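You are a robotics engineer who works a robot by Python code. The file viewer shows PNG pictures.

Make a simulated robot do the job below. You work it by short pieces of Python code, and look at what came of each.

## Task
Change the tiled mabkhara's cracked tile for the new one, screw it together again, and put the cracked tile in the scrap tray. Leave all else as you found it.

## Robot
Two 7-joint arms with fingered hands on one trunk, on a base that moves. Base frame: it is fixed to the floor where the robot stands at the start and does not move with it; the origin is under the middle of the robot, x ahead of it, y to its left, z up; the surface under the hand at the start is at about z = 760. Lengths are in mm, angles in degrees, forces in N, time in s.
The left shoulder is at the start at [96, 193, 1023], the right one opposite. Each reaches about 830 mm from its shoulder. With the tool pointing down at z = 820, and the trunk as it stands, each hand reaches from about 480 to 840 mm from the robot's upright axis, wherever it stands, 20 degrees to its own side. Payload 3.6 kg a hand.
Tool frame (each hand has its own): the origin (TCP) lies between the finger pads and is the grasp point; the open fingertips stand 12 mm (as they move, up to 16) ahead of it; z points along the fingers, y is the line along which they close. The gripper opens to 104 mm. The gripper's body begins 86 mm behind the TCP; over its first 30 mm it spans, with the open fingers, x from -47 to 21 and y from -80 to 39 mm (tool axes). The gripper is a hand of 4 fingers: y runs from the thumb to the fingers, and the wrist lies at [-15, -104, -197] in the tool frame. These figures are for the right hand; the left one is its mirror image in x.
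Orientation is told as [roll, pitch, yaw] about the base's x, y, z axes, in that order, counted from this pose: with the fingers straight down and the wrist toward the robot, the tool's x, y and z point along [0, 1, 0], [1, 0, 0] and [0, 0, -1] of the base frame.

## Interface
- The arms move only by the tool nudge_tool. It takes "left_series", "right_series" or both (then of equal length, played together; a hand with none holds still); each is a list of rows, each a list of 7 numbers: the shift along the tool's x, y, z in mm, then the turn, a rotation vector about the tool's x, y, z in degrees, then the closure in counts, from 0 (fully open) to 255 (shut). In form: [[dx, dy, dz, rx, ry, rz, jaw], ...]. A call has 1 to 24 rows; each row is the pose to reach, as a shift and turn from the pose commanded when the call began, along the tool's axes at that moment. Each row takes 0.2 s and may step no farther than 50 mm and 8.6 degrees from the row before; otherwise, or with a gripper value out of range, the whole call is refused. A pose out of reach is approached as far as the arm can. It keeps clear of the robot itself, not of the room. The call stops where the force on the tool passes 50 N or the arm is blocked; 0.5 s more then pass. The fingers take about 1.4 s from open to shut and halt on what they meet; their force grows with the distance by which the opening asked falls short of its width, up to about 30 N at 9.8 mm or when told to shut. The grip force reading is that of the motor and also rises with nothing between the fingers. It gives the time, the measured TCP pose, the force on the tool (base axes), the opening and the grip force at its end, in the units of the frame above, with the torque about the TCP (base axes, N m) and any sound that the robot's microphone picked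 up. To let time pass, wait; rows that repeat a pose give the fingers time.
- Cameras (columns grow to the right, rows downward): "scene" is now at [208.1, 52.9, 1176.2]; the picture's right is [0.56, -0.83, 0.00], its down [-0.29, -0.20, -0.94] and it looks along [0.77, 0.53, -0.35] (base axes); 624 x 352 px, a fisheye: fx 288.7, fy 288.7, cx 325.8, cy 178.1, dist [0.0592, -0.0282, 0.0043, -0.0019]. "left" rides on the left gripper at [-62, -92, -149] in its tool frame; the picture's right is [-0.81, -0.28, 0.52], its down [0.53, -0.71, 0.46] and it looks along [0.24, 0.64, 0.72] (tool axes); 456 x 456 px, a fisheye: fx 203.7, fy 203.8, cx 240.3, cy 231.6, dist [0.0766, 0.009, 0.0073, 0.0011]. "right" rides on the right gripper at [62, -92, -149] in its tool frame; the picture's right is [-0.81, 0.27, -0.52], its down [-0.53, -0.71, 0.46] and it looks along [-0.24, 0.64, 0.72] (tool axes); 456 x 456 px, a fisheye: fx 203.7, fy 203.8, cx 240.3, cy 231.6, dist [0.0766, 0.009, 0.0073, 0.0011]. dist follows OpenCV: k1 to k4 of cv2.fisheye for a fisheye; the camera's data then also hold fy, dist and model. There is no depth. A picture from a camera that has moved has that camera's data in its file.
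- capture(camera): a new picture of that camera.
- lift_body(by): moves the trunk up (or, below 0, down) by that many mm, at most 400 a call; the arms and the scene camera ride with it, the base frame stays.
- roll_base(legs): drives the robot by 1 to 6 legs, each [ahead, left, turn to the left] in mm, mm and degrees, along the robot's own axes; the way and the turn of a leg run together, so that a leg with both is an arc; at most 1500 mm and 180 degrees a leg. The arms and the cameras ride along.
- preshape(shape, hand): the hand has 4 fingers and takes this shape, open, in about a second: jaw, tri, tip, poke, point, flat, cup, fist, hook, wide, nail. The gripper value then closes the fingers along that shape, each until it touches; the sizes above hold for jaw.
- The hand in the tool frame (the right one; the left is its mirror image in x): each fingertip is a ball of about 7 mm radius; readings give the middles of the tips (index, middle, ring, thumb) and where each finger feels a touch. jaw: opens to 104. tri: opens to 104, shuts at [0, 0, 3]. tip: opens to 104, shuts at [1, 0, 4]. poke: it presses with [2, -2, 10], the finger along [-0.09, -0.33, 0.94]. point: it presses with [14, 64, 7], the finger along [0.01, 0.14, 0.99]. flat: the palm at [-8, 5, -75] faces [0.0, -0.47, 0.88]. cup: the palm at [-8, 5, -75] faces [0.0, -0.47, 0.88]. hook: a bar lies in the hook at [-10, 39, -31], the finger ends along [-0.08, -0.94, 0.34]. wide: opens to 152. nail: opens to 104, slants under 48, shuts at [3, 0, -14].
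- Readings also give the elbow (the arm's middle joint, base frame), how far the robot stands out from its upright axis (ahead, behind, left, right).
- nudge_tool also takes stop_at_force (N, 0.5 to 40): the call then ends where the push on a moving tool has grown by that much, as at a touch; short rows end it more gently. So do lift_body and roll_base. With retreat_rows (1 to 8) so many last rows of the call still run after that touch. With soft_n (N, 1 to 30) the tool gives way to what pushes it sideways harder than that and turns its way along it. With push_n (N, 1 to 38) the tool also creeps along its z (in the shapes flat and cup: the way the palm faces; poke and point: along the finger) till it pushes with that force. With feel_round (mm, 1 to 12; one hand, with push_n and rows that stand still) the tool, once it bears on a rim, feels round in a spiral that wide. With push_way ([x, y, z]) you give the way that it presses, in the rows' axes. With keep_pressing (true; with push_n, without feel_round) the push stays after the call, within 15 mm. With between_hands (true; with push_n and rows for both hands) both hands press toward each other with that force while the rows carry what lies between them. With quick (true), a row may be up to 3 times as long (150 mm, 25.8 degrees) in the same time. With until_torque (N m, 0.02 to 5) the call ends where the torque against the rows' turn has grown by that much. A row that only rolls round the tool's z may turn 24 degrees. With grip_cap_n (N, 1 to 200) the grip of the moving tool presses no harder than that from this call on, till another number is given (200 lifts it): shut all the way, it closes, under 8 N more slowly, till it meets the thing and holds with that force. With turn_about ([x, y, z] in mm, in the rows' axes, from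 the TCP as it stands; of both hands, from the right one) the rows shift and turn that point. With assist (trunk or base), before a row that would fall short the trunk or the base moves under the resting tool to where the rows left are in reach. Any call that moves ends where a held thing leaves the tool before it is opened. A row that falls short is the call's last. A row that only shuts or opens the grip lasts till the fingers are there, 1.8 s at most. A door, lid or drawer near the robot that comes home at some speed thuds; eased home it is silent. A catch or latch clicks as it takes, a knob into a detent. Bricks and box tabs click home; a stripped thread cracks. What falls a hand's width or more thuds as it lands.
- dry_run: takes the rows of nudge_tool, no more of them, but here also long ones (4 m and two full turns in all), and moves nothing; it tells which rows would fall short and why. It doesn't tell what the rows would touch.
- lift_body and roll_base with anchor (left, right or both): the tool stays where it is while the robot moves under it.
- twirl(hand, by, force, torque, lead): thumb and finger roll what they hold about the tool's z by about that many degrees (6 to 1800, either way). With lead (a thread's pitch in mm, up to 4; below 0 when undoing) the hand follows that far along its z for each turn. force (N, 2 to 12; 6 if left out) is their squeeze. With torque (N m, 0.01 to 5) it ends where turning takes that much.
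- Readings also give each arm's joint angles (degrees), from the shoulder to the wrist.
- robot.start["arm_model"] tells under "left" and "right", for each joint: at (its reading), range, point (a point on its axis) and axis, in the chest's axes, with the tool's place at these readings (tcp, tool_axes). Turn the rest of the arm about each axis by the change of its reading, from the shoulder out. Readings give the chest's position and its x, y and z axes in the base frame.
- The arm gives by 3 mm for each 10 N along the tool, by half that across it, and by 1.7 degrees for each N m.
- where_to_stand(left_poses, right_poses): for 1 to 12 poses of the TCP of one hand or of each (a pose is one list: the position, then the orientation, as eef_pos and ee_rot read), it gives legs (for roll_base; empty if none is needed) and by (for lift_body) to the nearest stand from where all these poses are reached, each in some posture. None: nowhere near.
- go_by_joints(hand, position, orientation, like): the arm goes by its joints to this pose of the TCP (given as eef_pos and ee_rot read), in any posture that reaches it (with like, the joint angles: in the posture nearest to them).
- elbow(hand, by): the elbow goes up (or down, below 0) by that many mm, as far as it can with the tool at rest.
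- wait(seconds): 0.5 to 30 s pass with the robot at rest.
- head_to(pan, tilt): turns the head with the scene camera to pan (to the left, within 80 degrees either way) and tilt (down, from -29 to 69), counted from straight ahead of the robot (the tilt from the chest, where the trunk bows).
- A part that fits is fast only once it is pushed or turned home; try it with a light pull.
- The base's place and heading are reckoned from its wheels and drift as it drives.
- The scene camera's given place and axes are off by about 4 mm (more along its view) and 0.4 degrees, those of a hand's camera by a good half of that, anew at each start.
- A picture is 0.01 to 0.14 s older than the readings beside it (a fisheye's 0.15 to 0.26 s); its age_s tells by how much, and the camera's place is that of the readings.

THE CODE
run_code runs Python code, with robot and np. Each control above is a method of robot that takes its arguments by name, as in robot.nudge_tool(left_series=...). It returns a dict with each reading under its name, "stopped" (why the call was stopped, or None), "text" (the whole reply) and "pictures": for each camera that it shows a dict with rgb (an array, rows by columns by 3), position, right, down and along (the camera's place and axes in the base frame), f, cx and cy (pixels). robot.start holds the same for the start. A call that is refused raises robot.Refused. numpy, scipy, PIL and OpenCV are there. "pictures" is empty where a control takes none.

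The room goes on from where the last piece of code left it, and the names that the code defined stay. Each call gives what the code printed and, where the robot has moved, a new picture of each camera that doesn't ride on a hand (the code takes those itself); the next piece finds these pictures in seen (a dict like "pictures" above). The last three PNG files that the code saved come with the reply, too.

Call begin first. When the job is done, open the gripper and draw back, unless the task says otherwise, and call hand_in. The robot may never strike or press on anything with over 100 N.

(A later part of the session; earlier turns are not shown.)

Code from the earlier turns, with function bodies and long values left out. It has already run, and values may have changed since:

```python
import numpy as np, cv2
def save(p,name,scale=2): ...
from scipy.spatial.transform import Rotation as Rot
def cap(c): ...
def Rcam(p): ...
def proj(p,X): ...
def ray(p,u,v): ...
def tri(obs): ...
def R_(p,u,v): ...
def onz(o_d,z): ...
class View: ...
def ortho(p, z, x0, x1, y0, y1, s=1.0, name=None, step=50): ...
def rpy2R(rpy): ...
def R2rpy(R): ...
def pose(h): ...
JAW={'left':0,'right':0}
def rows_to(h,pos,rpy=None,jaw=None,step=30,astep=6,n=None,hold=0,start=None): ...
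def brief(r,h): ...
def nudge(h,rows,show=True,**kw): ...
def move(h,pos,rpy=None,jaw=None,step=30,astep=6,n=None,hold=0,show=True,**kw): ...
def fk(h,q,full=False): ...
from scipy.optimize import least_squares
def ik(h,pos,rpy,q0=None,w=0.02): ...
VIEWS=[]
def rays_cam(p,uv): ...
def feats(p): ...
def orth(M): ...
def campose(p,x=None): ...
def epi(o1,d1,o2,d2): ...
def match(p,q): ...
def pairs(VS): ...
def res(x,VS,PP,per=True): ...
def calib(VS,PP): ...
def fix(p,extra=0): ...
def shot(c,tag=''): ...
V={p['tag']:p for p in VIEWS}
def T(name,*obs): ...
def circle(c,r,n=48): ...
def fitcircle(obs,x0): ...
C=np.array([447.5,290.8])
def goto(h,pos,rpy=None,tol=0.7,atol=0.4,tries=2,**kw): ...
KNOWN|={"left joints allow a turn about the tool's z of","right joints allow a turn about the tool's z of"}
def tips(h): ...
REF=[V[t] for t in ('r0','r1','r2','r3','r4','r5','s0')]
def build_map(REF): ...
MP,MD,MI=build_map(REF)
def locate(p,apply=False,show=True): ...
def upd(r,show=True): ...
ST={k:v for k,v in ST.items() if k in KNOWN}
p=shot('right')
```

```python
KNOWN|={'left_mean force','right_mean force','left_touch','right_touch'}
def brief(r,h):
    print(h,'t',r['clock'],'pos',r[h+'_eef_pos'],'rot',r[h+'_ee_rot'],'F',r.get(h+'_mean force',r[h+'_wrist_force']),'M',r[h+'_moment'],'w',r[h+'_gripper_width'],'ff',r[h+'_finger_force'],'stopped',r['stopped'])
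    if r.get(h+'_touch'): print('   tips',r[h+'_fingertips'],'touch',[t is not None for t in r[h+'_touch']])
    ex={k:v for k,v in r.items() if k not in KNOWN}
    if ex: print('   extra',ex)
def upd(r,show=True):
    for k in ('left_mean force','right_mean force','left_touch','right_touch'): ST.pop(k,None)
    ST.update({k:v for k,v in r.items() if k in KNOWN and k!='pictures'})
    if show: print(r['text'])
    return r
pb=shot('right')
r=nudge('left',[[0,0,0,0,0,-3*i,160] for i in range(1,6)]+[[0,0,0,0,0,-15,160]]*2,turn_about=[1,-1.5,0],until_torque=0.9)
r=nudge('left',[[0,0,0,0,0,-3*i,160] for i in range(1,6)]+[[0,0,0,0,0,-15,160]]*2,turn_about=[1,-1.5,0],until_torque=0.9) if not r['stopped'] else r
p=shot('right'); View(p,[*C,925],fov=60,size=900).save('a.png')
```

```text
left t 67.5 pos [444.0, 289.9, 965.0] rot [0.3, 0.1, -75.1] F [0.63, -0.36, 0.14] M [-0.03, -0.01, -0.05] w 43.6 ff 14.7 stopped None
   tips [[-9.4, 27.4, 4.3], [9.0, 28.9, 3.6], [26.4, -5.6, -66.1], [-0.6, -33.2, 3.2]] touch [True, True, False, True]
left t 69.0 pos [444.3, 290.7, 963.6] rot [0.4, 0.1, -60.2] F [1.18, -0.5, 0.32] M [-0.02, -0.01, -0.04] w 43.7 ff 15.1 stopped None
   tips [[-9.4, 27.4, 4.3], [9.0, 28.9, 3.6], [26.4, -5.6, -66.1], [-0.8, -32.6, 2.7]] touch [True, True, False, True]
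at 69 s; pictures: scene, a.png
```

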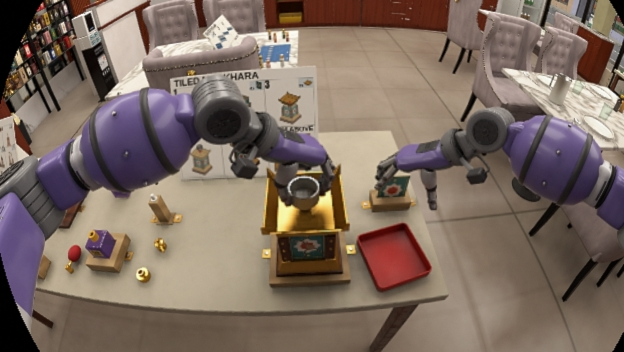

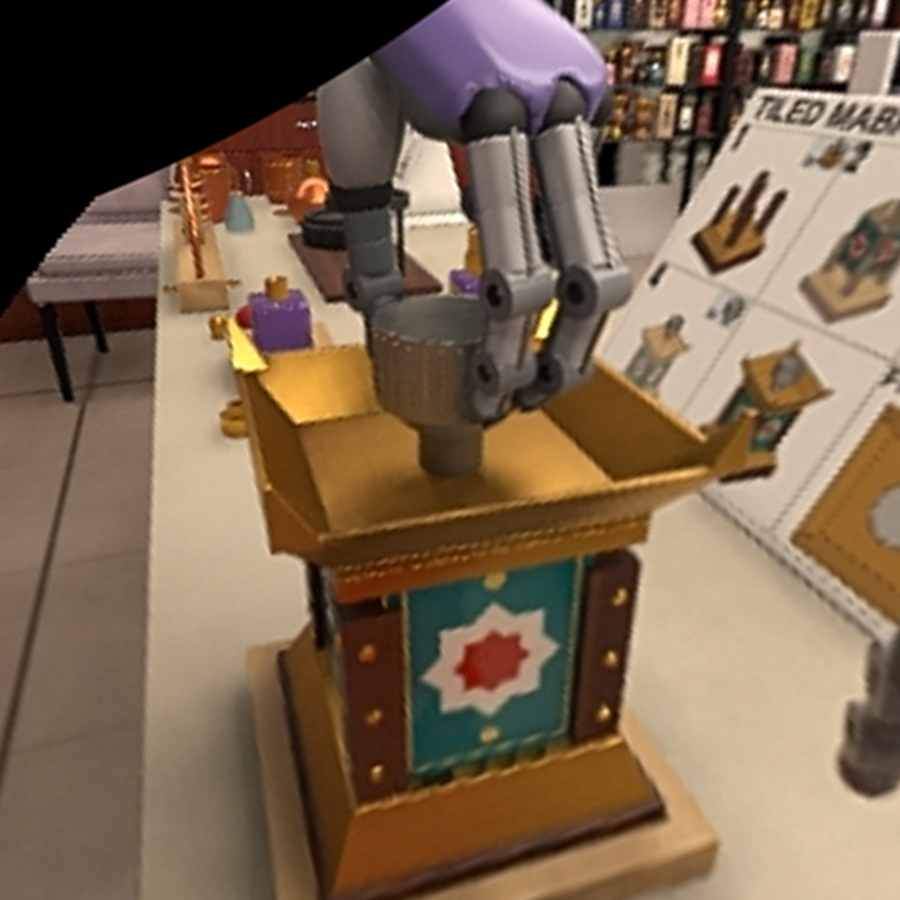

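```python
TURN=30
def twist(h,ang,dz=0,step=10,jaw=None,about=(1,-1.5,0),**kw):
    # ang>0: anticlockwise seen from above ; dz>0 : up
    n=int(np.ceil(abs(ang)/min(step,8))); j=JAW[h] if jaw is None else jaw
    rows=[[0,0,-dz*i/n,0,0,-ang*i/n,j] for i in range(1,n+1)]; rows+=[rows[-1]]*2
    return nudge(h,rows,turn_about=list(about),**kw)
r=twist('left',80,0.4,until_torque=0.6); TURN+=80
r=nudge('left',[[0,0,-1,0,0,0,160],[0,0,-2,0,0,0,160]]+[[0,0,-2,0,0,0,160]]*3)
p=shot('right'); View(p,[*C,950],fov=35,size=900).save('a.png')
r=nudge('left',[[0,0,1,0,0,0,160],[0,0,2,0,0,0,160]]+[[0,0,2,0,0,0,160]]*3)
print(ST['left_joint angles'])
```

```text
left t 71.5 pos [447.7, 291.3, 964.0] rot [-0.3, -0.5, 20.1] F [4.13, -1.89, -0.07] M [0.02, -0.02, -0.02] w 43.6 ff 15.0 stopped None
   tips [[-8.8, 28.4, 3.5], [9.0, 30.6, 4.4], [26.4, -5.6, -66.1], [-1.4, -32.1, 3.4]] touch [True, True, False, True]
left t 72.8 pos [447.6, 291.4, 964.3] rot [-0.2, -0.5, 20.0] F [4.23, -2.44, -3.68] M [-0.01, -0.04, 0.02] w 43.6 ff 14.9 stopped None
   tips [[-8.8, 28.4, 3.5], [9.0, 30.6, 4.4], [26.4, -5.6, -66.1], [-1.4, -32.1, 3.4]] touch [True, True, False, True]
left t 73.9 pos [447.5, 291.5, 964.0] rot [-0.2, -0.6, 20.0] F [5.8, -2.4, -0.04] M [-0.01, -0.02, 0.05] w 43.5 ff 14.3 stopped None
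   tips [[-8.8, 28.4, 3.5], [7.9, 29.8, 4.2], [26.4, -5.6, -66.1], [-1.4, -32.1, 3.4]] touch [True, True, False, True]
[94.7, 24.6, -78.8, 112.7, 37.0, -106.2, 96.4]
at 74 s; pictures: scene, a.png
```

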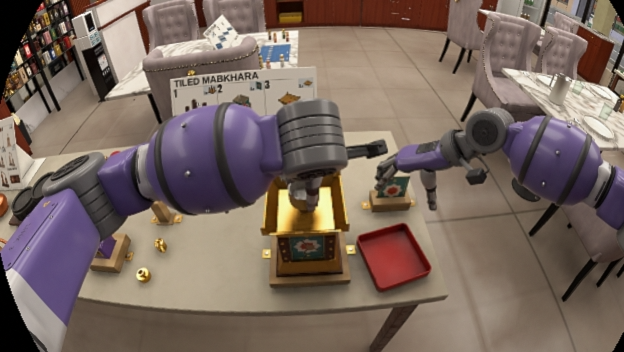

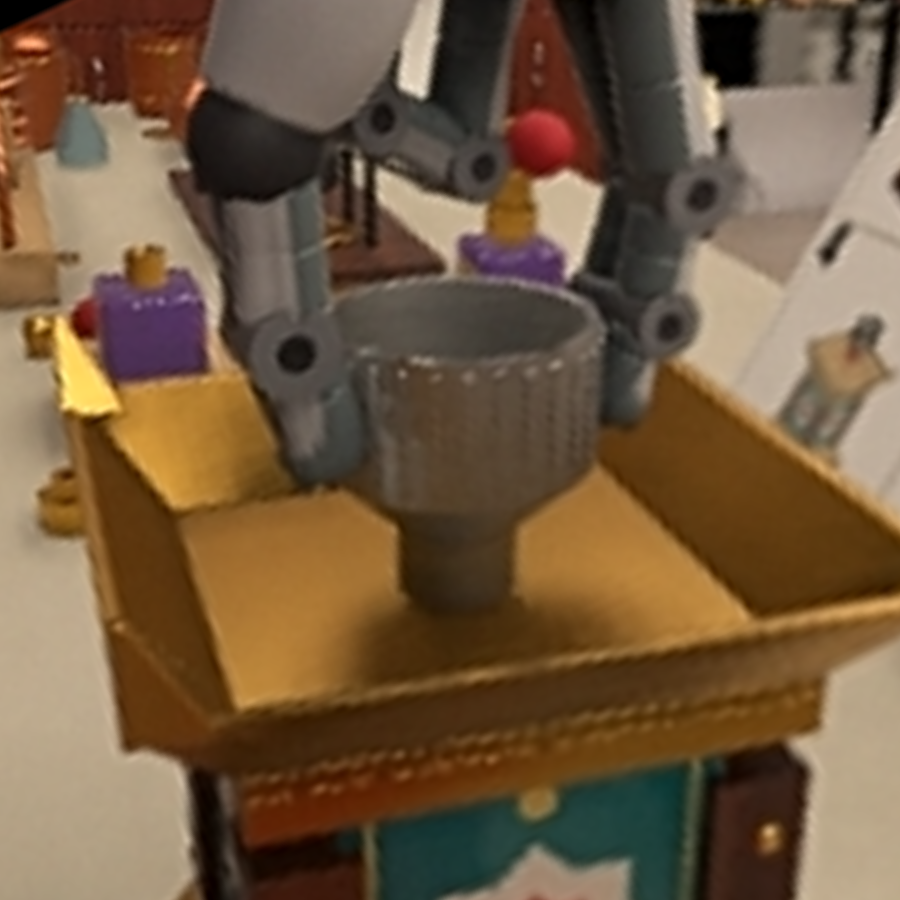

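```python
def cuppos(y):  # TCP reading that centres the left hand on the axis, by yaw
    return np.array([np.interp(y,[-120,-90,-60,20],[443.6,443.9,444.7,449]),np.interp(y,[-120,-90,20],[291.2,290.8,291])])
def arc(h,y1,z1,jaw,dang=8,hold=2,**kw):
    p0,R0_=pose(h); y0=ST[h+'_ee_rot'][2]; n=int(np.ceil(abs(y1-y0)/dang)); rows=[]
    off=p0[:2]-cuppos(y0)
    for i in range(1,n+1):
        s=i/n; y=y0+(y1-y0)*s; P=np.r_[cuppos(y)+off*(1-s),p0[2]+(z1-p0[2])*s]
        rv=Rot.from_matrix(R0_.T@rpy2R([0,0,y])).as_rotvec(degrees=True)
        rows.append([*map(float,R0_.T@(P-p0)),*map(float,rv),jaw])
    return nudge(h,rows+[rows[-1]]*hold,**kw)
def grip(h,j,n=2,**kw): return nudge(h,[[0,0,0,0,0,0,j]]*n,**kw)
def pulltest(h,d=2.5):
    j=JAW[h]; r=nudge(h,[[0,0,-d/2,0,0,0,j]]+[[0,0,-d,0,0,0,j]]*4); return r[h+'_mean force'][2]
ZC=964.0
def unscrew_stroke():
    global TURN,ZC
    grip('left',80,show=False)
    arc('left',-110,ZC,80,show=False)
    goto('left',[*cuppos(-110),ZC],[0,0,-110],tries=0)
    grip('left',160,3,grip_cap_n=15)
    r=arc('left',10,ZC+0.7,160,until_torque=0.6); TURN+=r['left_ee_rot'][2]+110; ZC+=0.7
    f0=r['left_mean force'][2]; f=pulltest('left'); print('TURN',TURN,'pull',f0,f)
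    return f
for k in range(2):
    f=unscrew_stroke()
    if f>-2.5: print('maybe free'); break
    nudge('left',[[0,0,2.5,0,0,0,160]]*2,show=False)
p=shot('right'); View(p,[*C,950],fov=35,size=900).save('a.png')
```

```text
left t 80.7 pos [442.7, 291.0, 966.3] rot [-0.4, 0.2, -110.2] F [0.0, -0.1, 0.3] M [-0.02, -0.01, 0.01] w 72.3 ff 0.0 stopped None
left t 82.4 pos [442.6, 291.2, 966.1] rot [-0.4, 0.2, -110.2] F [-0.02, 0.51, -0.01] M [-0.01, -0.02, -0.04] w 43.9 ff 15.0 stopped None
   tips [[-8.6, 27.0, 4.9], [9.4, 28.2, 3.9], [25.1, -7.4, -63.1], [-0.2, -32.6, 2.9]] touch [True, True, False, True]
left t 86.1 pos [449.7, 289.8, 965.9] rot [-0.7, -0.3, 10.2] F [-2.25, -0.54, 2.71] M [-0.03, 0.01, 0.01] w 43.3 ff 14.7 stopped None
   tips [[-9.6, 25.7, 3.9], [7.9, 27.7, 4.0], [24.8, -3.3, -66.3], [1.1, -33.7, 2.7]] touch [True, True, False, True]
left t 87.6 pos [449.2, 289.2, 964.9] rot [-0.7, -0.1, 10.0] F [-0.6, 0.23, 0.18] M [-0.01, -0.01, -0.02] w 42.8 ff 14.7 stopped None
   tips [[-9.6, 25.7, 3.9], [9.0, 28.9, 3.8], [24.8, -3.3, -66.3], [-0.2, -34.4, 2.3]] touch [True, True, False, True]
TURN 230.2 pull 2.71 0.18
maybe free
at 88 s; pictures: scene, a.png
```

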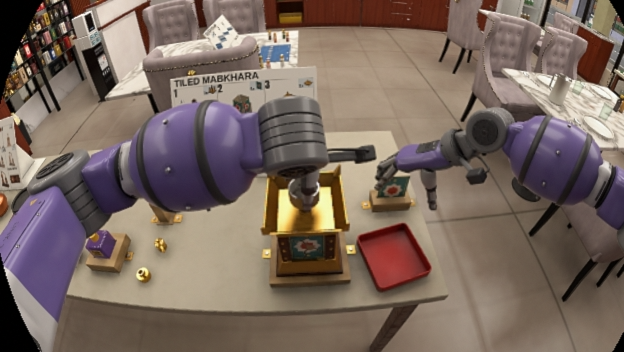

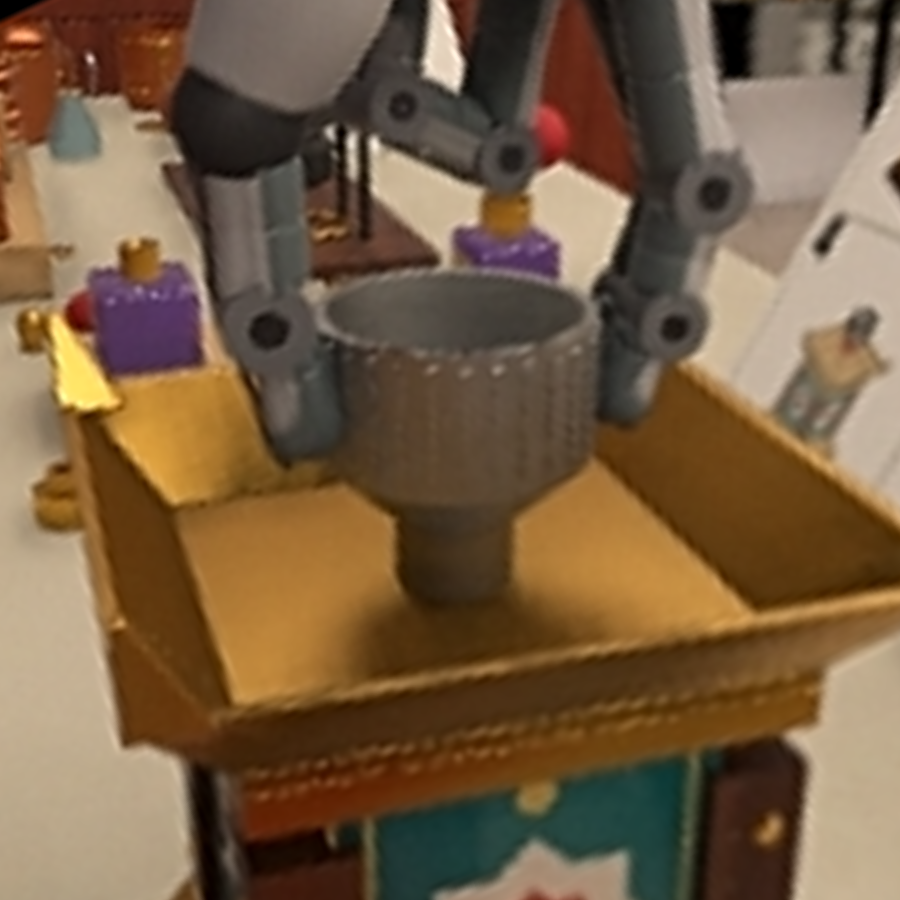

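```python
r=nudge('left',[[0,0,-0.75*i,0,0,0,160] for i in range(1,5)]+[[0,0,-3,0,0,0,160]]*3,stop_at_force=6)
p=shot('right'); View(p,[*C,950],fov=35,size=900).save('a.png')
```

```text
left t 89.1 pos [449.2, 289.1, 965.4] rot [-0.7, -0.1, 10.0] F [-0.28, 0.87, -3.41] M [0.01, 0.03, 0.03] w 43.0 ff 13.0 stopped None
   tips [[-9.6, 25.7, 3.9], [9.0, 28.9, 3.8], [24.8, -3.3, -66.3], [-0.2, -34.4, 2.3]] touch [True, True, False, True]
at 89 s; pictures: scene, a.png
```

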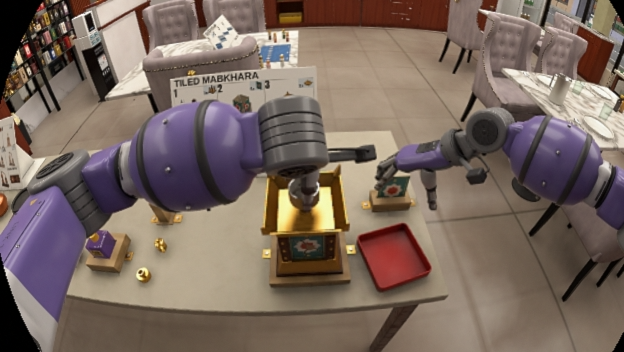

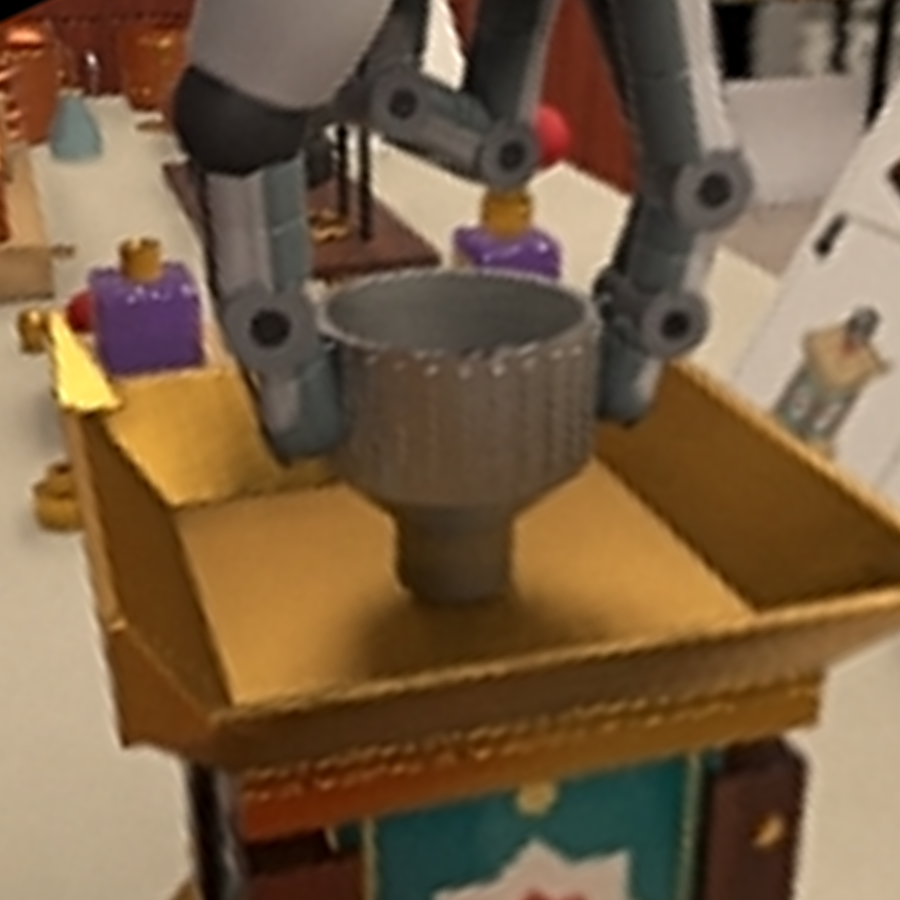

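```python
def unscrew_stroke(relax=3.5):
    global TURN,ZC
    nudge('left',[[0,0,relax,0,0,0,160]]*2,show=False)
    grip('left',80,show=False)
    arc('left',-110,ZC,80,show=False)
    r=grip('left',160,3,grip_cap_n=15,show=False); z0=r['left_eef_pos'][2]; print('grip at',r['left_eef_pos'],r['left_gripper_width'])
    r=arc('left',10,z0+2.5,160,until_torque=0.6); TURN+=r['left_ee_rot'][2]+110; ZC+=1.0
    f0=r['left_mean force'][2]
    r=nudge('left',[[0,0,-1.*i,0,0,0,160] for i in range(1,5)]+[[0,0,-4,0,0,0,160]]*3,stop_at_force=8)
    f=r.get('left_mean force',r['left_wrist_force'])[2]; print('TURN',TURN,'pull',f0,f,'rise',r['left_eef_pos'][2]-z0)
    return f
ZC=965
for k in range(3):
    f=unscrew_stroke()
    if f>-2.5: print('maybe free'); break
p=shot('right'); View(p,[*C,950],fov=35,size=900).save('a.png')
```

```text
grip at [443.4, 291.1, 965.6] 43.0
left t 100.3 pos [448.6, 291.4, 966.8] rot [0.3, -0.2, 10.4] F [-1.25, -3.5, -0.33] M [-0.01, -0.06, -0.01] w 42.3 ff 10.4 stopped None
   tips [[-8.9, 26.6, 4.2], [8.8, 28.0, 5.1], [24.7, -4.1, -65.8], [0.0, -34.1, 2.5]] touch [True, True, False, True]
left t 101.8 pos [448.3, 291.2, 967.0] rot [0.4, -0.3, 10.6] F [0.4, -3.7, -2.8] M [-0.02, -0.02, -0.01] w 42.2 ff 10.0 stopped stopped in row 5 (left hand): the force on the tool changed by as much as was asked; the commanded pose now lies on the row's line, as far along as the tool got
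   tips [[-8.9, 26.6, 4.2], [8.8, 28.0, 5.1], [24.7, -4.1, -65.8], [0.0, -34.1, 2.5]] touch [True, True, False, True]
   extra {'stopped in row 5 (left hand)': "the force on the tool changed by as much as was asked; the commanded pose now lies on the row's line, as far along as the tool got"}
TURN 350.6 pull -0.33 -2.8 rise 1.3999999999999773
grip at [444.8, 290.6, 966.5] 44.7
left t 112.8 pos [448.3, 292.5, 967.6] rot [0.2, 0.0, 10.1] F [0.0, 0.01, -2.79] M [0.03, 0.0, -0.05] w 43.5 ff 14.1 stopped None
   tips [[-8.0, 26.7, 3.7], [9.4, 27.8, 4.1], [24.7, -4.0, -64.7], [-1.3, -33.0, 2.5]] touch [True, True, False, True]
left t 114.5 pos [448.2, 292.4, 967.8] rot [0.1, -0.1, 10.2] F [-0.79, -0.36, -11.08] M [0.0, -0.03, -0.02] w 43.2 ff 13.9 stopped stopped in row 6 (left hand): the force on the tool changed by as much as was asked; the commanded pose now lies on the row's line, as far along as the tool got
   tips [[-8.0, 26.7, 3.7], [9.4, 27.8, 4.1], [24.7, -4.0, -64.7], [0.4, -32.7, 2.8]] touch [True, True, False, True]
   extra {'stopped in row 6 (left hand)': "the force on the tool changed by as much as was asked; the commanded pose now lies on the row's line, as far along as the tool got"}
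TURN 470.70000000000005 pull -2.79 -11.08 rise 1.2999999999999545
grip at [444.3, 292.1, 967.2] 44.7
left t 125.5 pos [447.5, 290.6, 969.9] rot [0.3, 0.0, 10.1] F [-3.33, 2.32, -3.27] M [0.0, 0.0, 0.01] w 43.3 ff 14.2 stopped None
   tips [[-9.4, 27.9, 4.3], [8.9, 29.6, 4.3], [25.0, -3.9, -65.8], [1.0, -32.2, 3.3]] touch [True, True, False, True]
left t 127.2 pos [448.4, 289.9, 970.5] rot [0.3, 0.1, 10.3] F [-3.02, 1.79, -7.27] M [0.01, -0.04, -0.05] w 43.1 ff 13.2 stopped None
   tips [[-9.4, 27.9, 4.3], [8.9, 29.6, 4.3], [25.0, -3.9, -65.8], [-0.7, -31.7, 3.1]] touch [True, True, False, True]
TURN 590.8000000000001 pull -3.27 -7.27 rise 3.2999999999999545
at 127 s; pictures: scene, a.png
```

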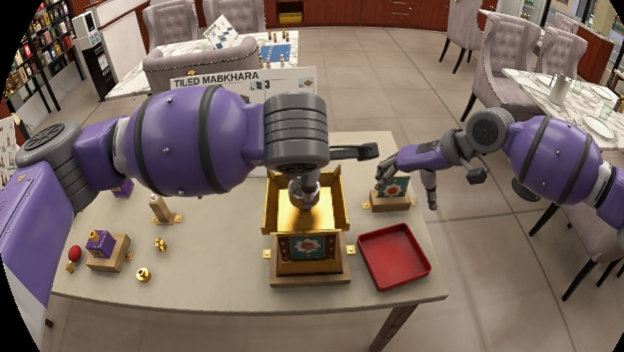

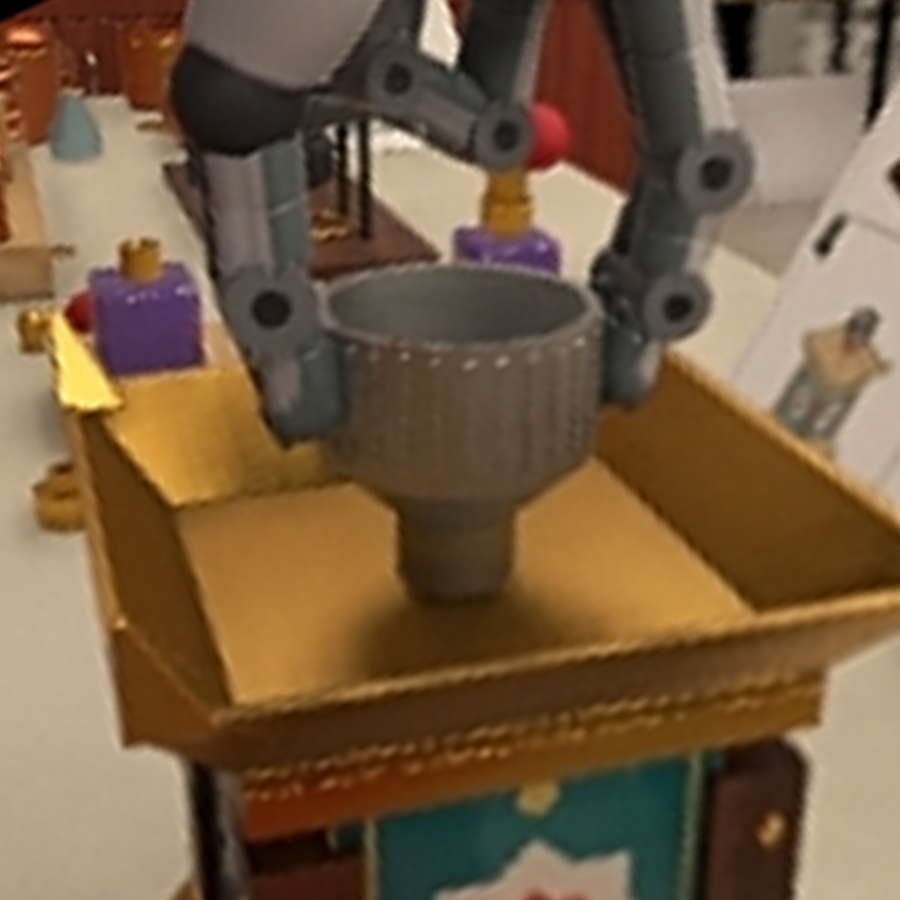

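```python
import time; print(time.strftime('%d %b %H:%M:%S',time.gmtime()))
def unscrew_stroke(relax=3.5):
    global TURN,ZC
    nudge('left',[[0,0,relax,0,0,0,160]]*2,show=False)
    grip('left',80,show=False)
    arc('left',-110,ZC,80,show=False)
    r=grip('left',160,3,grip_cap_n=16,show=False); z0=r['left_eef_pos'][2]; print('grip at',r['left_eef_pos'],r['left_gripper_width'])
    r=arc('left',10,z0+1.5,160,until_torque=0.6); TURN+=r['left_ee_rot'][2]+110; ZC+=0.5
    f0=r['left_mean force'][2]
    r=nudge('left',[[0,0,-1.*i,0,0,0,160] for i in range(1,5)]+[[0,0,-4,0,0,0,160]]*3)
    f=r.get('left_mean force',r['left_wrist_force'])[2]; print('TURN',TURN,'pull',f0,f,'rise',r['left_eef_pos'][2]-z0)
    return f
ZC=966
for k in range(3):
    f=unscrew_stroke(4)
    if f>-2.5: print('maybe free'); break
p=shot('right'); View(p,[*C,950],fov=35,size=900).save('a.png')
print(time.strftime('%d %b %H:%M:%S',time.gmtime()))
```

```text
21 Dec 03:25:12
grip at [443.9, 289.8, 967.7] 42.9
left t 139.5 pos [448.3, 290.2, 969.2] rot [0.0, 0.0, 10.0] F [1.3, -1.49, 0.24] M [0.03, 0.01, -0.06] w 43.0 ff 13.3 stopped None
   tips [[-9.5, 26.9, 3.5], [9.2, 27.7, 4.1], [25.1, -4.5, -66.0], [-0.2, -33.0, 3.6]] touch [True, True, False, True]
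left t 141.0 pos [448.7, 291.2, 970.3] rot [0.1, 0.0, 9.9] F [-0.02, -0.95, -7.7] M [0.04, 0.0, -0.01] w 43.0 ff 13.0 stopped None
   tips [[-9.5, 26.9, 3.5], [9.2, 27.7, 4.1], [25.1, -4.5, -66.0], [0.1, -34.4, 2.9]] touch [True, True, False, True]
TURN 710.8000000000001 pull 0.24 -7.7 rise 2.599999999999909
grip at [444.4, 291.3, 966.3] 43.9
left t 151.8 pos [448.9, 289.3, 968.1] rot [-0.2, -0.2, 9.9] F [1.74, -0.35, -0.51] M [0.01, -0.05, -0.04] w 42.2 ff 10.3 stopped None
   tips [[-9.7, 27.5, 5.1], [8.9, 29.6, 3.8], [25.0, -4.2, -65.8], [-0.1, -32.9, 3.0]] touch [True, True, False, True]
left t 153.4 pos [448.3, 290.8, 969.0] rot [0.0, -0.2, 10.2] F [1.5, -0.63, -9.3] M [-0.02, 0.0, -0.03] w 42.2 ff 9.8 stopped None
   tips [[-9.7, 27.5, 5.1], [8.1, 28.7, 3.5], [25.0, -4.2, -65.8], [-1.5, -32.9, 2.8]] touch [True, True, False, True]
TURN 830.7 pull -0.51 -9.3 rise 2.7000000000000455
grip at [443.6, 291.2, 968.7] 43.1
left t 165.1 pos [447.2, 290.0, 968.3] rot [0.0, -0.3, 10.1] F [1.3, -2.7, -0.17] M [0.02, -0.02, -0.04] w 43.1 ff 13.4 stopped None
   tips [[-8.7, 26.7, 4.3], [7.7, 28.5, 3.6], [26.1, -3.6, -64.8], [-0.5, -32.9, 2.7]] touch [True, True, False, True]
left t 166.6 pos [447.9, 290.7, 967.8] rot [0.2, -0.1, 10.2] F [1.17, -3.6, -7.82] M [0.01, -0.06, -0.04] w 43.1 ff 13.4 stopped None
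   tips [[-8.7, 26.7, 4.3], [7.3, 28.5, 3.8], [26.1, -3.6, -64.8], [-0.5, -32.9, 2.7]] touch [True, True, False, True]
TURN 950.8000000000001 pull -0.17 -7.82 rise -0.900000000000091
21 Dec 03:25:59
at 167 s; pictures: scene, a.png
```

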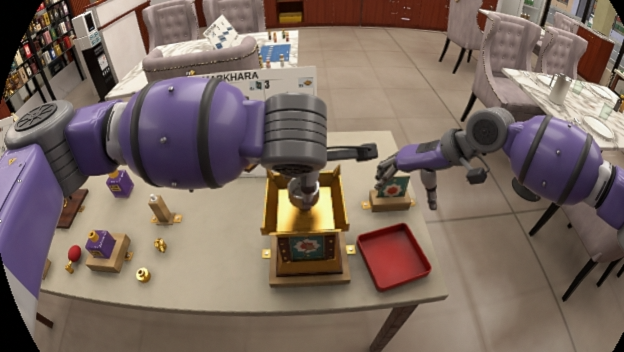

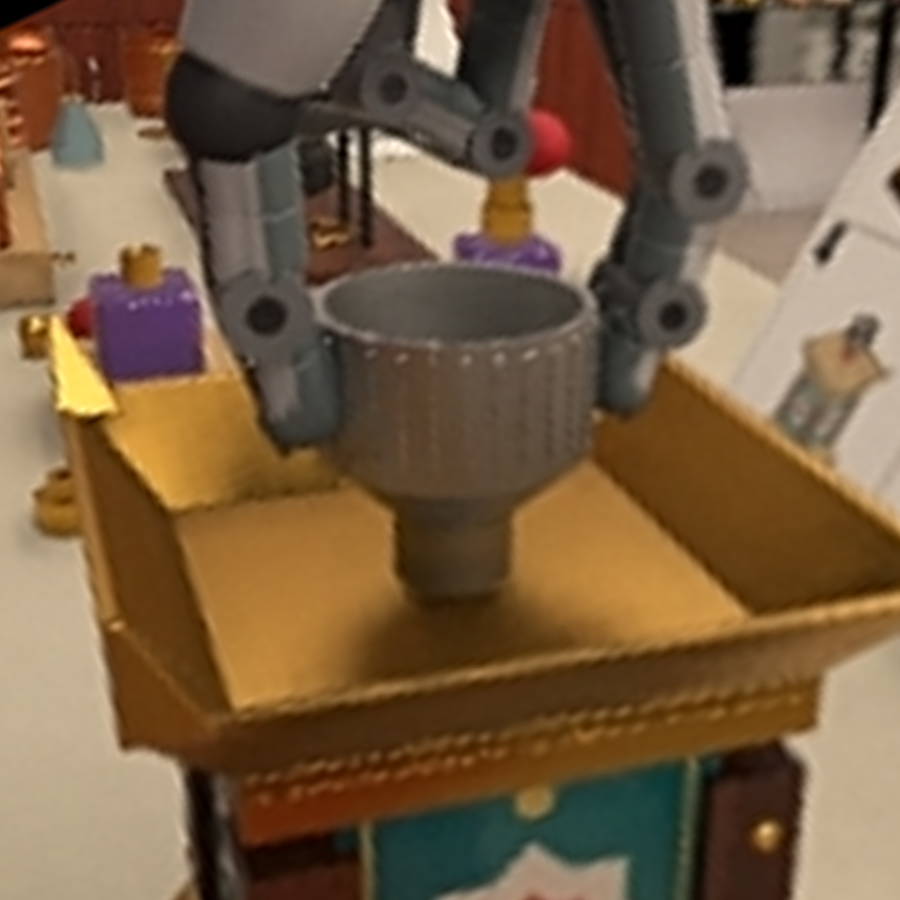

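```python
for k in range(4):
    f=unscrew_stroke(4); ZC-=0.08
    if f>-2.8: print('maybe free'); break
p=shot('right'); View(p,[*C,950],fov=35,size=900).save('a.png')
```

```text
grip at [443.6, 291.8, 969.4] 42.9
left t 178.0 pos [447.8, 289.3, 970.7] rot [0.3, -0.1, 10.1] F [-0.03, -0.03, -1.19] M [0.01, -0.03, -0.01] w 43.2 ff 13.5 stopped None
   tips [[-9.0, 26.8, 3.9], [9.4, 27.9, 4.7], [24.7, -4.4, -66.4], [0.3, -33.2, 3.0]] touch [True, True, False, True]
left t 179.5 pos [448.0, 290.5, 970.9] rot [0.4, -0.1, 10.0] F [-1.11, -1.43, -9.42] M [-0.03, -0.03, -0.02] w 43.3 ff 13.8 stopped None
   tips [[-7.9, 26.7, 4.0], [9.4, 27.9, 4.7], [24.7, -4.4, -66.4], [0.3, -33.2, 3.0]] touch [True, True, False, True]
TURN 1070.9 pull -1.19 -9.42 rise 1.5
grip at [442.6, 291.3, 966.4] 43.8
left t 190.7 pos [449.8, 290.5, 967.0] rot [0.5, -0.4, 10.3] F [-2.59, -0.45, -0.5] M [-0.05, -0.02, -0.04] w 42.6 ff 12.0 stopped None
   tips [[-9.5, 26.0, 3.8], [9.4, 26.4, 4.3], [24.9, -3.8, -66.4], [-0.2, -33.6, 3.5]] touch [True, True, False, True]
left t 192.2 pos [449.9, 291.2, 970.5] rot [0.6, -0.3, 9.8] F [-1.78, -1.85, -10.59] M [0.0, -0.05, -0.01] w 41.9 ff 10.1 stopped None
   tips [[-9.5, 26.0, 3.8], [9.1, 27.8, 5.2], [24.9, -3.8, -66.4], [-1.0, -34.1, 2.7]] touch [True, True, False, True]
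TURN 1191.2 pull -0.5 -10.59 rise 4.100000000000023
grip at [443.2, 290.1, 967.7] 42.8
left t 203.7 pos [449.4, 291.0, 967.6] rot [0.2, -0.5, 10.2] F [-0.61, -0.24, -0.01] M [0.0, 0.03, -0.05] w 43.7 ff 16.0 stopped None
   tips [[-8.8, 26.2, 3.9], [9.1, 26.5, 4.1], [24.3, -4.1, -65.4], [0.7, -33.7, 2.8]] touch [True, True, False, True]
left t 205.1 pos [450.3, 291.2, 970.0] rot [0.2, -0.3, 10.2] F [-0.31, -1.31, -8.94] M [0.01, -0.03, -0.04] w 43.2 ff 13.8 stopped None
   tips [[-8.8, 26.2, 3.9], [9.1, 26.5, 4.1], [24.3, -4.1, -65.4], [0.7, -33.7, 2.8]] touch [True, True, False, True]
TURN 1311.4 pull -0.01 -8.94 rise 2.2999999999999545
grip at [444.6, 290.7, 971.0] 44.0
left t 216.4 pos [448.4, 291.8, 971.1] rot [0.2, -0.3, 9.9] F [0.06, 2.14, -0.37] M [0.01, -0.06, -0.03] w 43.5 ff 13.6 stopped None
   tips [[-9.7, 26.6, 3.9], [9.9, 28.2, 3.9], [24.3, -3.7, -66.0], [-0.3, -32.7, 3.4]] touch [True, True, False, True]
left t 218.1 pos [448.8, 292.1, 972.3] rot [0.3, -0.1, 9.7] F [-0.66, -0.07, -8.74] M [0.01, -0.06, -0.03] w 43.5 ff 14.0 stopped None
   tips [[-9.7, 26.6, 3.9], [9.9, 28.2, 3.9], [24.3, -3.7, -66.0], [-0.3, -32.7, 3.4]] touch [True, True, False, True]
TURN 1431.3000000000002 pull -0.37 -8.74 rise 1.2999999999999545
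at 218 s; pictures: scene, a.png
```

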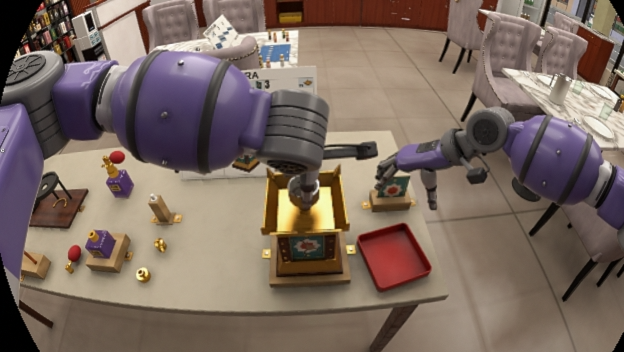

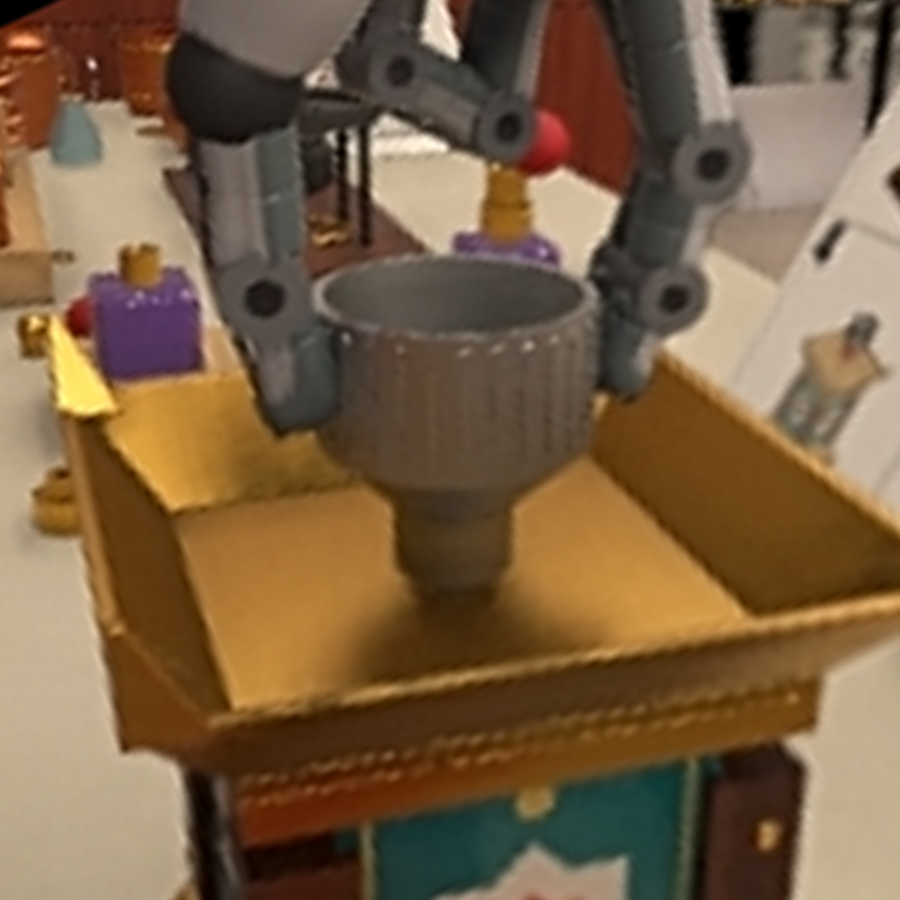

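```python
print(ST['left_joint angles'],ST['left_elbow'])
for k in range(3):
    f=unscrew_stroke(4); ZC-=0.08
    print(ST['left_joint angles'],ST['left_elbow'])
    if f>-2.8: print('maybe free'); break
p=shot('right'); View(p,[*C,950],fov=35,size=900).save('a.png')
```

```text
[124.3, 26.2, -109.6, 114.9, 54.5, -80.1, 105.3] [294.6, 560.2, 1252.3]
grip at [443.1, 290.1, 968.4] 43.8
left t 229.1 pos [448.1, 290.1, 969.7] rot [0.4, -0.3, 9.7] F [-0.06, 0.19, -1.01] M [-0.01, 0.0, 0.01] w 43.2 ff 13.2 stopped None
   tips [[-9.1, 25.5, 3.8], [9.6, 27.6, 3.6], [25.2, -4.0, -66.2], [0.7, -32.9, 2.8]] touch [True, True, False, True]
left t 230.5 pos [448.6, 292.5, 974.5] rot [0.5, -0.3, 9.6] F [-0.05, -0.33, -0.78] M [-0.01, -0.01, 0.02] w 43.2 ff 14.0 stopped None
   tips [[-9.1, 25.5, 3.8], [9.6, 27.6, 3.6], [25.2, -4.0, -66.2], [0.7, -32.9, 2.8]] touch [True, True, False, True]
TURN 1551.0000000000002 pull -1.01 -0.78 rise 6.100000000000023
[128.6, 25.1, -113.0, 115.3, 56.7, -77.6, 107.0] [296.5, 554.8, 1272.6]
maybe free
at 231 s; pictures: scene, a.png
```

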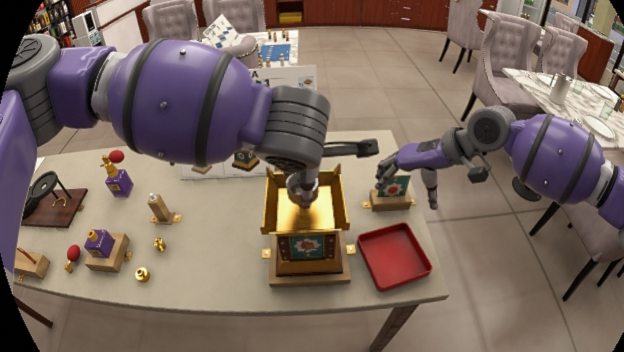

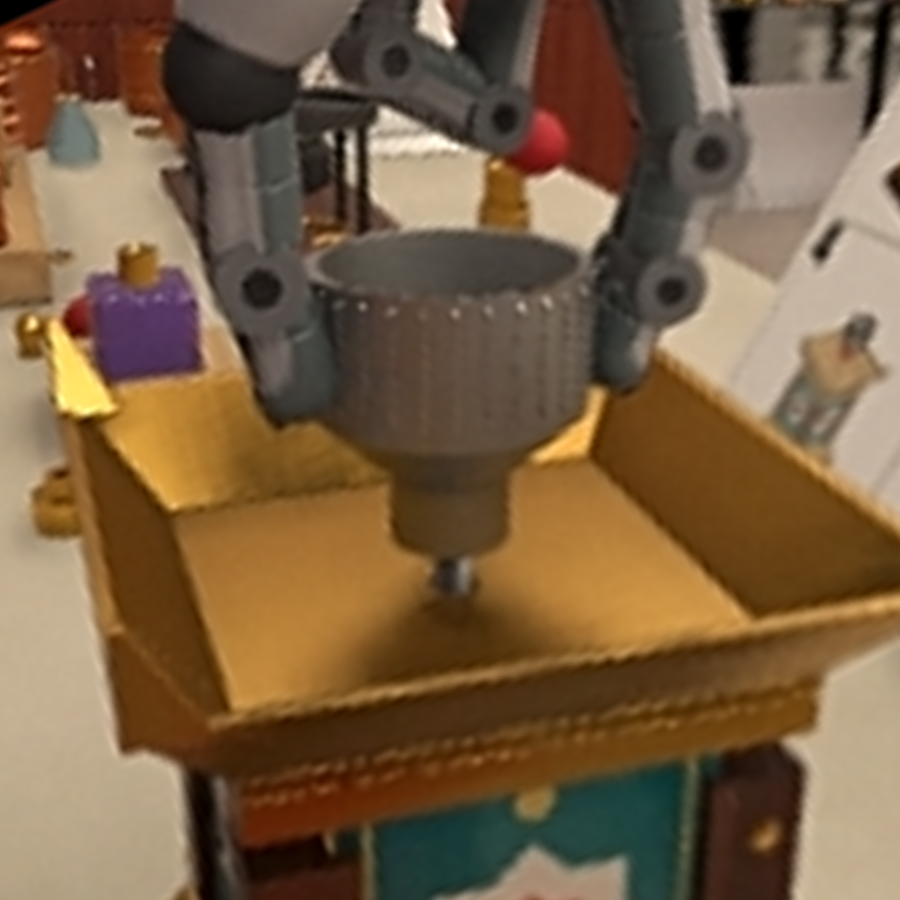

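```python
FREE_POSE=dict(ST)
r=nudge('left',[[0,0,-3.*i,0,0,0,160] for i in range(1,6)]+[[0,0,-15,0,0,0,160]]*2,stop_at_force=5)
p=shot('right'); View(p,[*C,950],fov=35,size=900).save('a.png')
```

```text
left t 232.1 pos [447.6, 290.5, 989.2] rot [0.5, -0.3, 9.6] F [-0.03, 0.22, -1.09] M [0.03, 0.02, -0.01] w 43.2 ff 13.6 stopped None
   tips [[-9.1, 25.5, 3.8], [9.6, 27.6, 3.6], [25.2, -4.0, -66.2], [0.7, -32.9, 2.8]] touch [True, True, False, True]
at 232 s; pictures: scene, a.png
```

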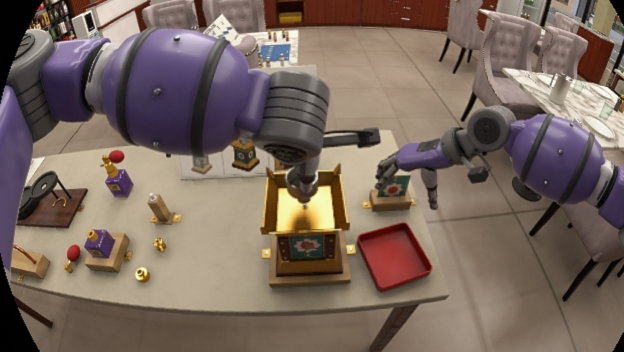

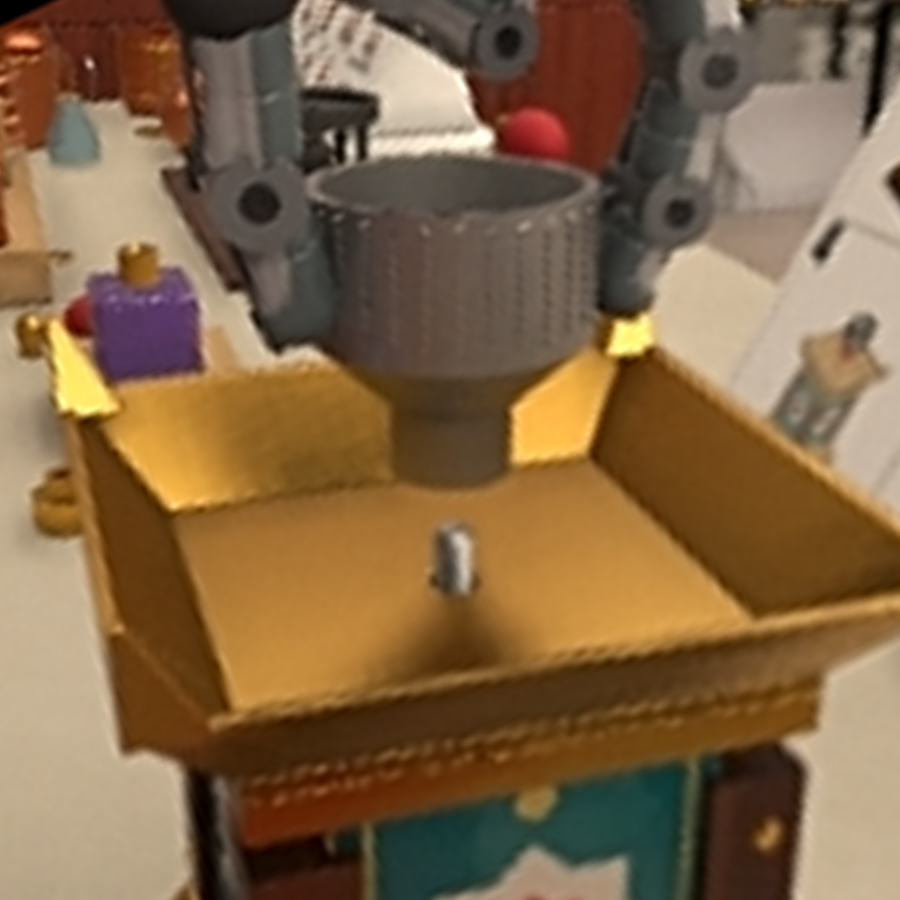

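```python
move('left',[447.6,290.5,1050],[0,0,5],step=15)
move('left',[560,500,1030],[0,0,-30],step=25,astep=4)
move('left',[580,505,830],[0,0,-30],step=25,hold=2)
print(ST['left_joint angles'],ST['left_elbow'])
p=shot('scene'); View(p,[580,505,790],fov=30,size=800).save('a.png')
p=shot('right'); View(p,[*C,920],fov=40,size=900).save('b.png')
```

```text
left t 233.5 pos [447.5, 292.1, 1051.1] rot [-0.3, 0.0, 5.2] F [-0.9, -0.1, -0.7] M [0.01, -0.04, -0.01] w 43.2 ff 13.2 stopped None
   tips [[-9.1, 25.5, 3.8], [9.6, 27.6, 3.6], [25.2, -4.0, -66.2], [0.7, -32.9, 2.8]] touch [True, True, False, True]
left t 235.9 pos [562.1, 499.7, 1029.1] rot [-0.2, -0.1, -29.8] F [-0.4, -0.4, -0.4] M [0.02, -0.01, 0.0] w 43.4 ff 14.5 stopped None
   tips [[-9.1, 25.5, 3.8], [7.8, 27.5, 3.6], [25.2, -4.0, -66.2], [-0.1, -34.2, 3.2]] touch [True, True, False, True]
left t 238.1 pos [579.5, 504.6, 829.2] rot [0.1, 0.0, -30.1] F [0.41, 0.05, -1.09] M [-0.01, -0.01, -0.02] w 43.3 ff 14.1 stopped None
   tips [[-9.1, 25.5, 3.8], [7.8, 27.5, 3.6], [25.2, -4.0, -66.2], [-0.1, -34.2, 3.2]] touch [True, True, False, True]
[100.8, 43.2, -104.9, 64.7, 101.3, -28.0, -15.2] [244.6, 640.8, 1150.5]
at 238 s; pictures: scene, a.png, b.png
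```

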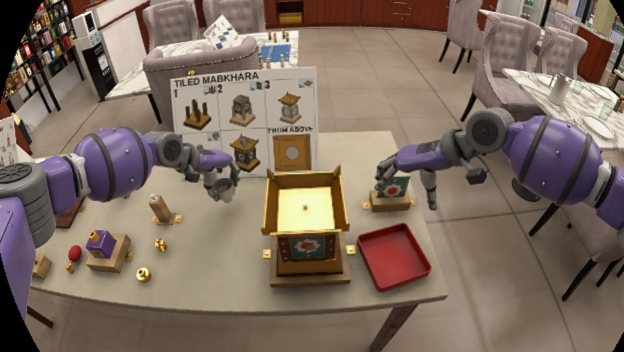

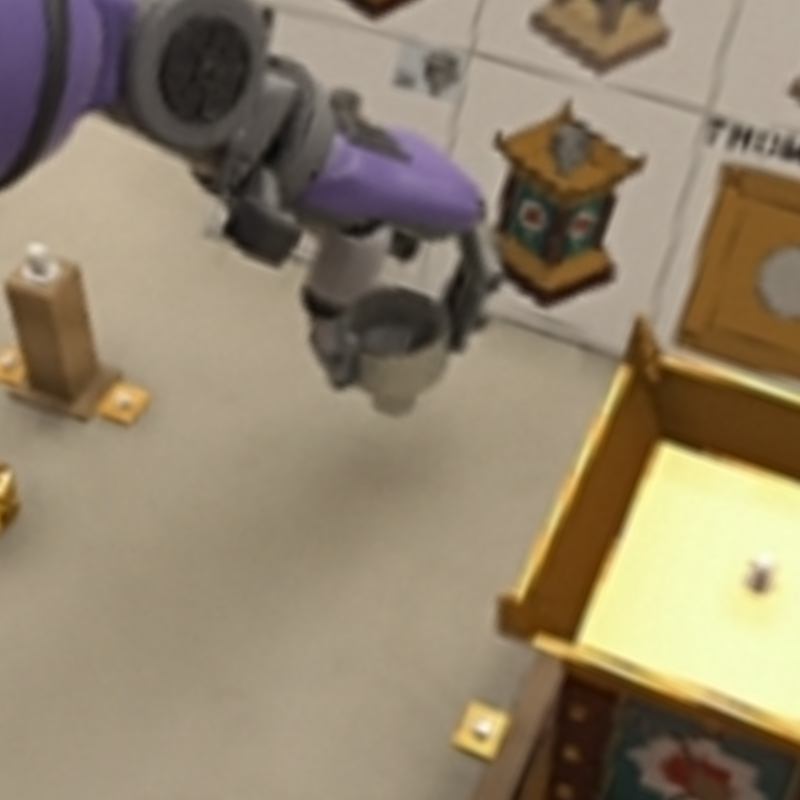

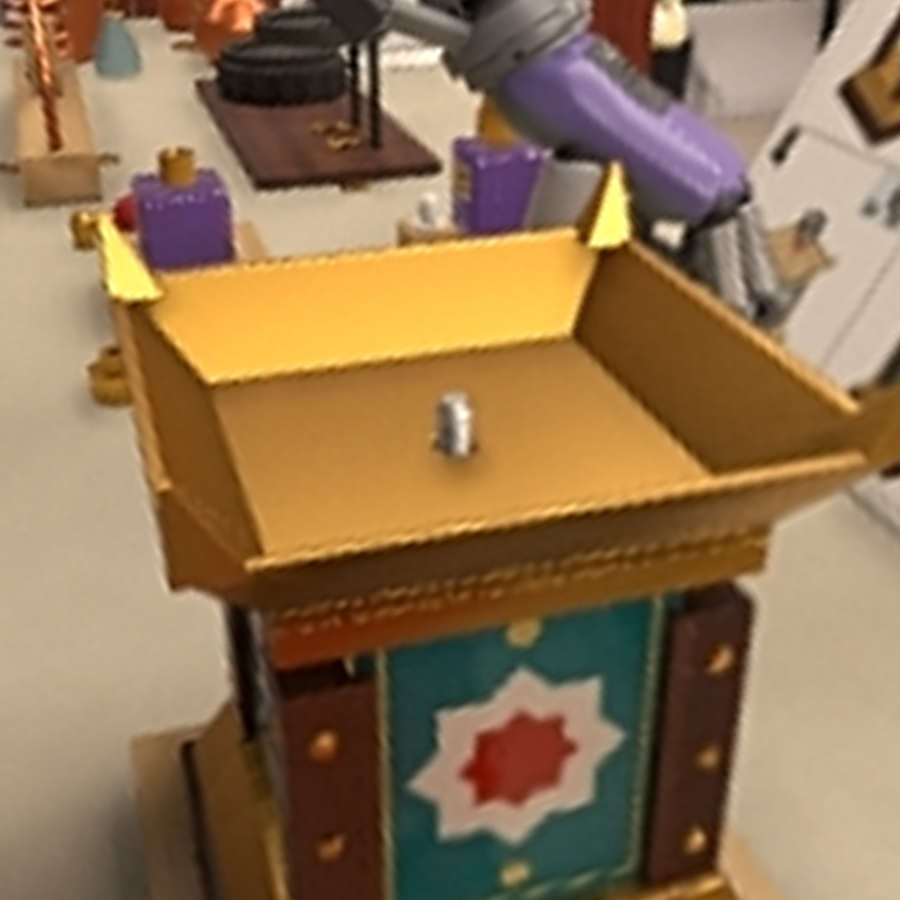

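```python
j=JAW['left']
r=nudge('left',[[0,0,5*i,0,0,0,j] for i in range(1,4)]+[[0,0,15+1.5*i,0,0,0,j] for i in range(1,16)],stop_at_force=2.5)
r=upd(robot.wait(seconds=0.6),False); brief(r,'left')
p=shot('left'); View(p,pose('left')[0]-[0,0,15],fov=50,size=800).save('a.png')
```

```text
left t 241.7 pos [579.9, 505.6, 800.9] rot [0.2, 0.0, -30.1] F [0.5, -0.1, 0.1] M [0.01, -0.02, -0.01] w 43.3 ff 14.2 stopped stopped in row 15 (left hand): the force on the tool changed by as much as was asked; the commanded pose now lies on the row's line, as far along as the tool got
   tips [[-9.1, 25.5, 3.8], [8.3, 27.3, 4.0], [25.2, -4.0, -66.2], [-1.4, -34.1, 2.8]] touch [True, True, False, True]
   extra {'stopped in row 15 (left hand)': "the force on the tool changed by as much as was asked; the commanded pose now lies on the row's line, as far along as the tool got"}
left t 242.3 pos [579.9, 505.7, 800.9] rot [0.2, 0.0, -30.1] F [0.25, -0.19, 0.32] M [-0.02, 0.0, 0.04] w 43.3 ff 13.7 stopped None
   tips [[-9.1, 25.5, 3.8], [8.3, 27.3, 4.0], [25.2, -4.0, -66.2], [-1.4, -34.1, 2.8]] touch [True, True, False, True]
at 242 s; pictures: scene, a.png
```

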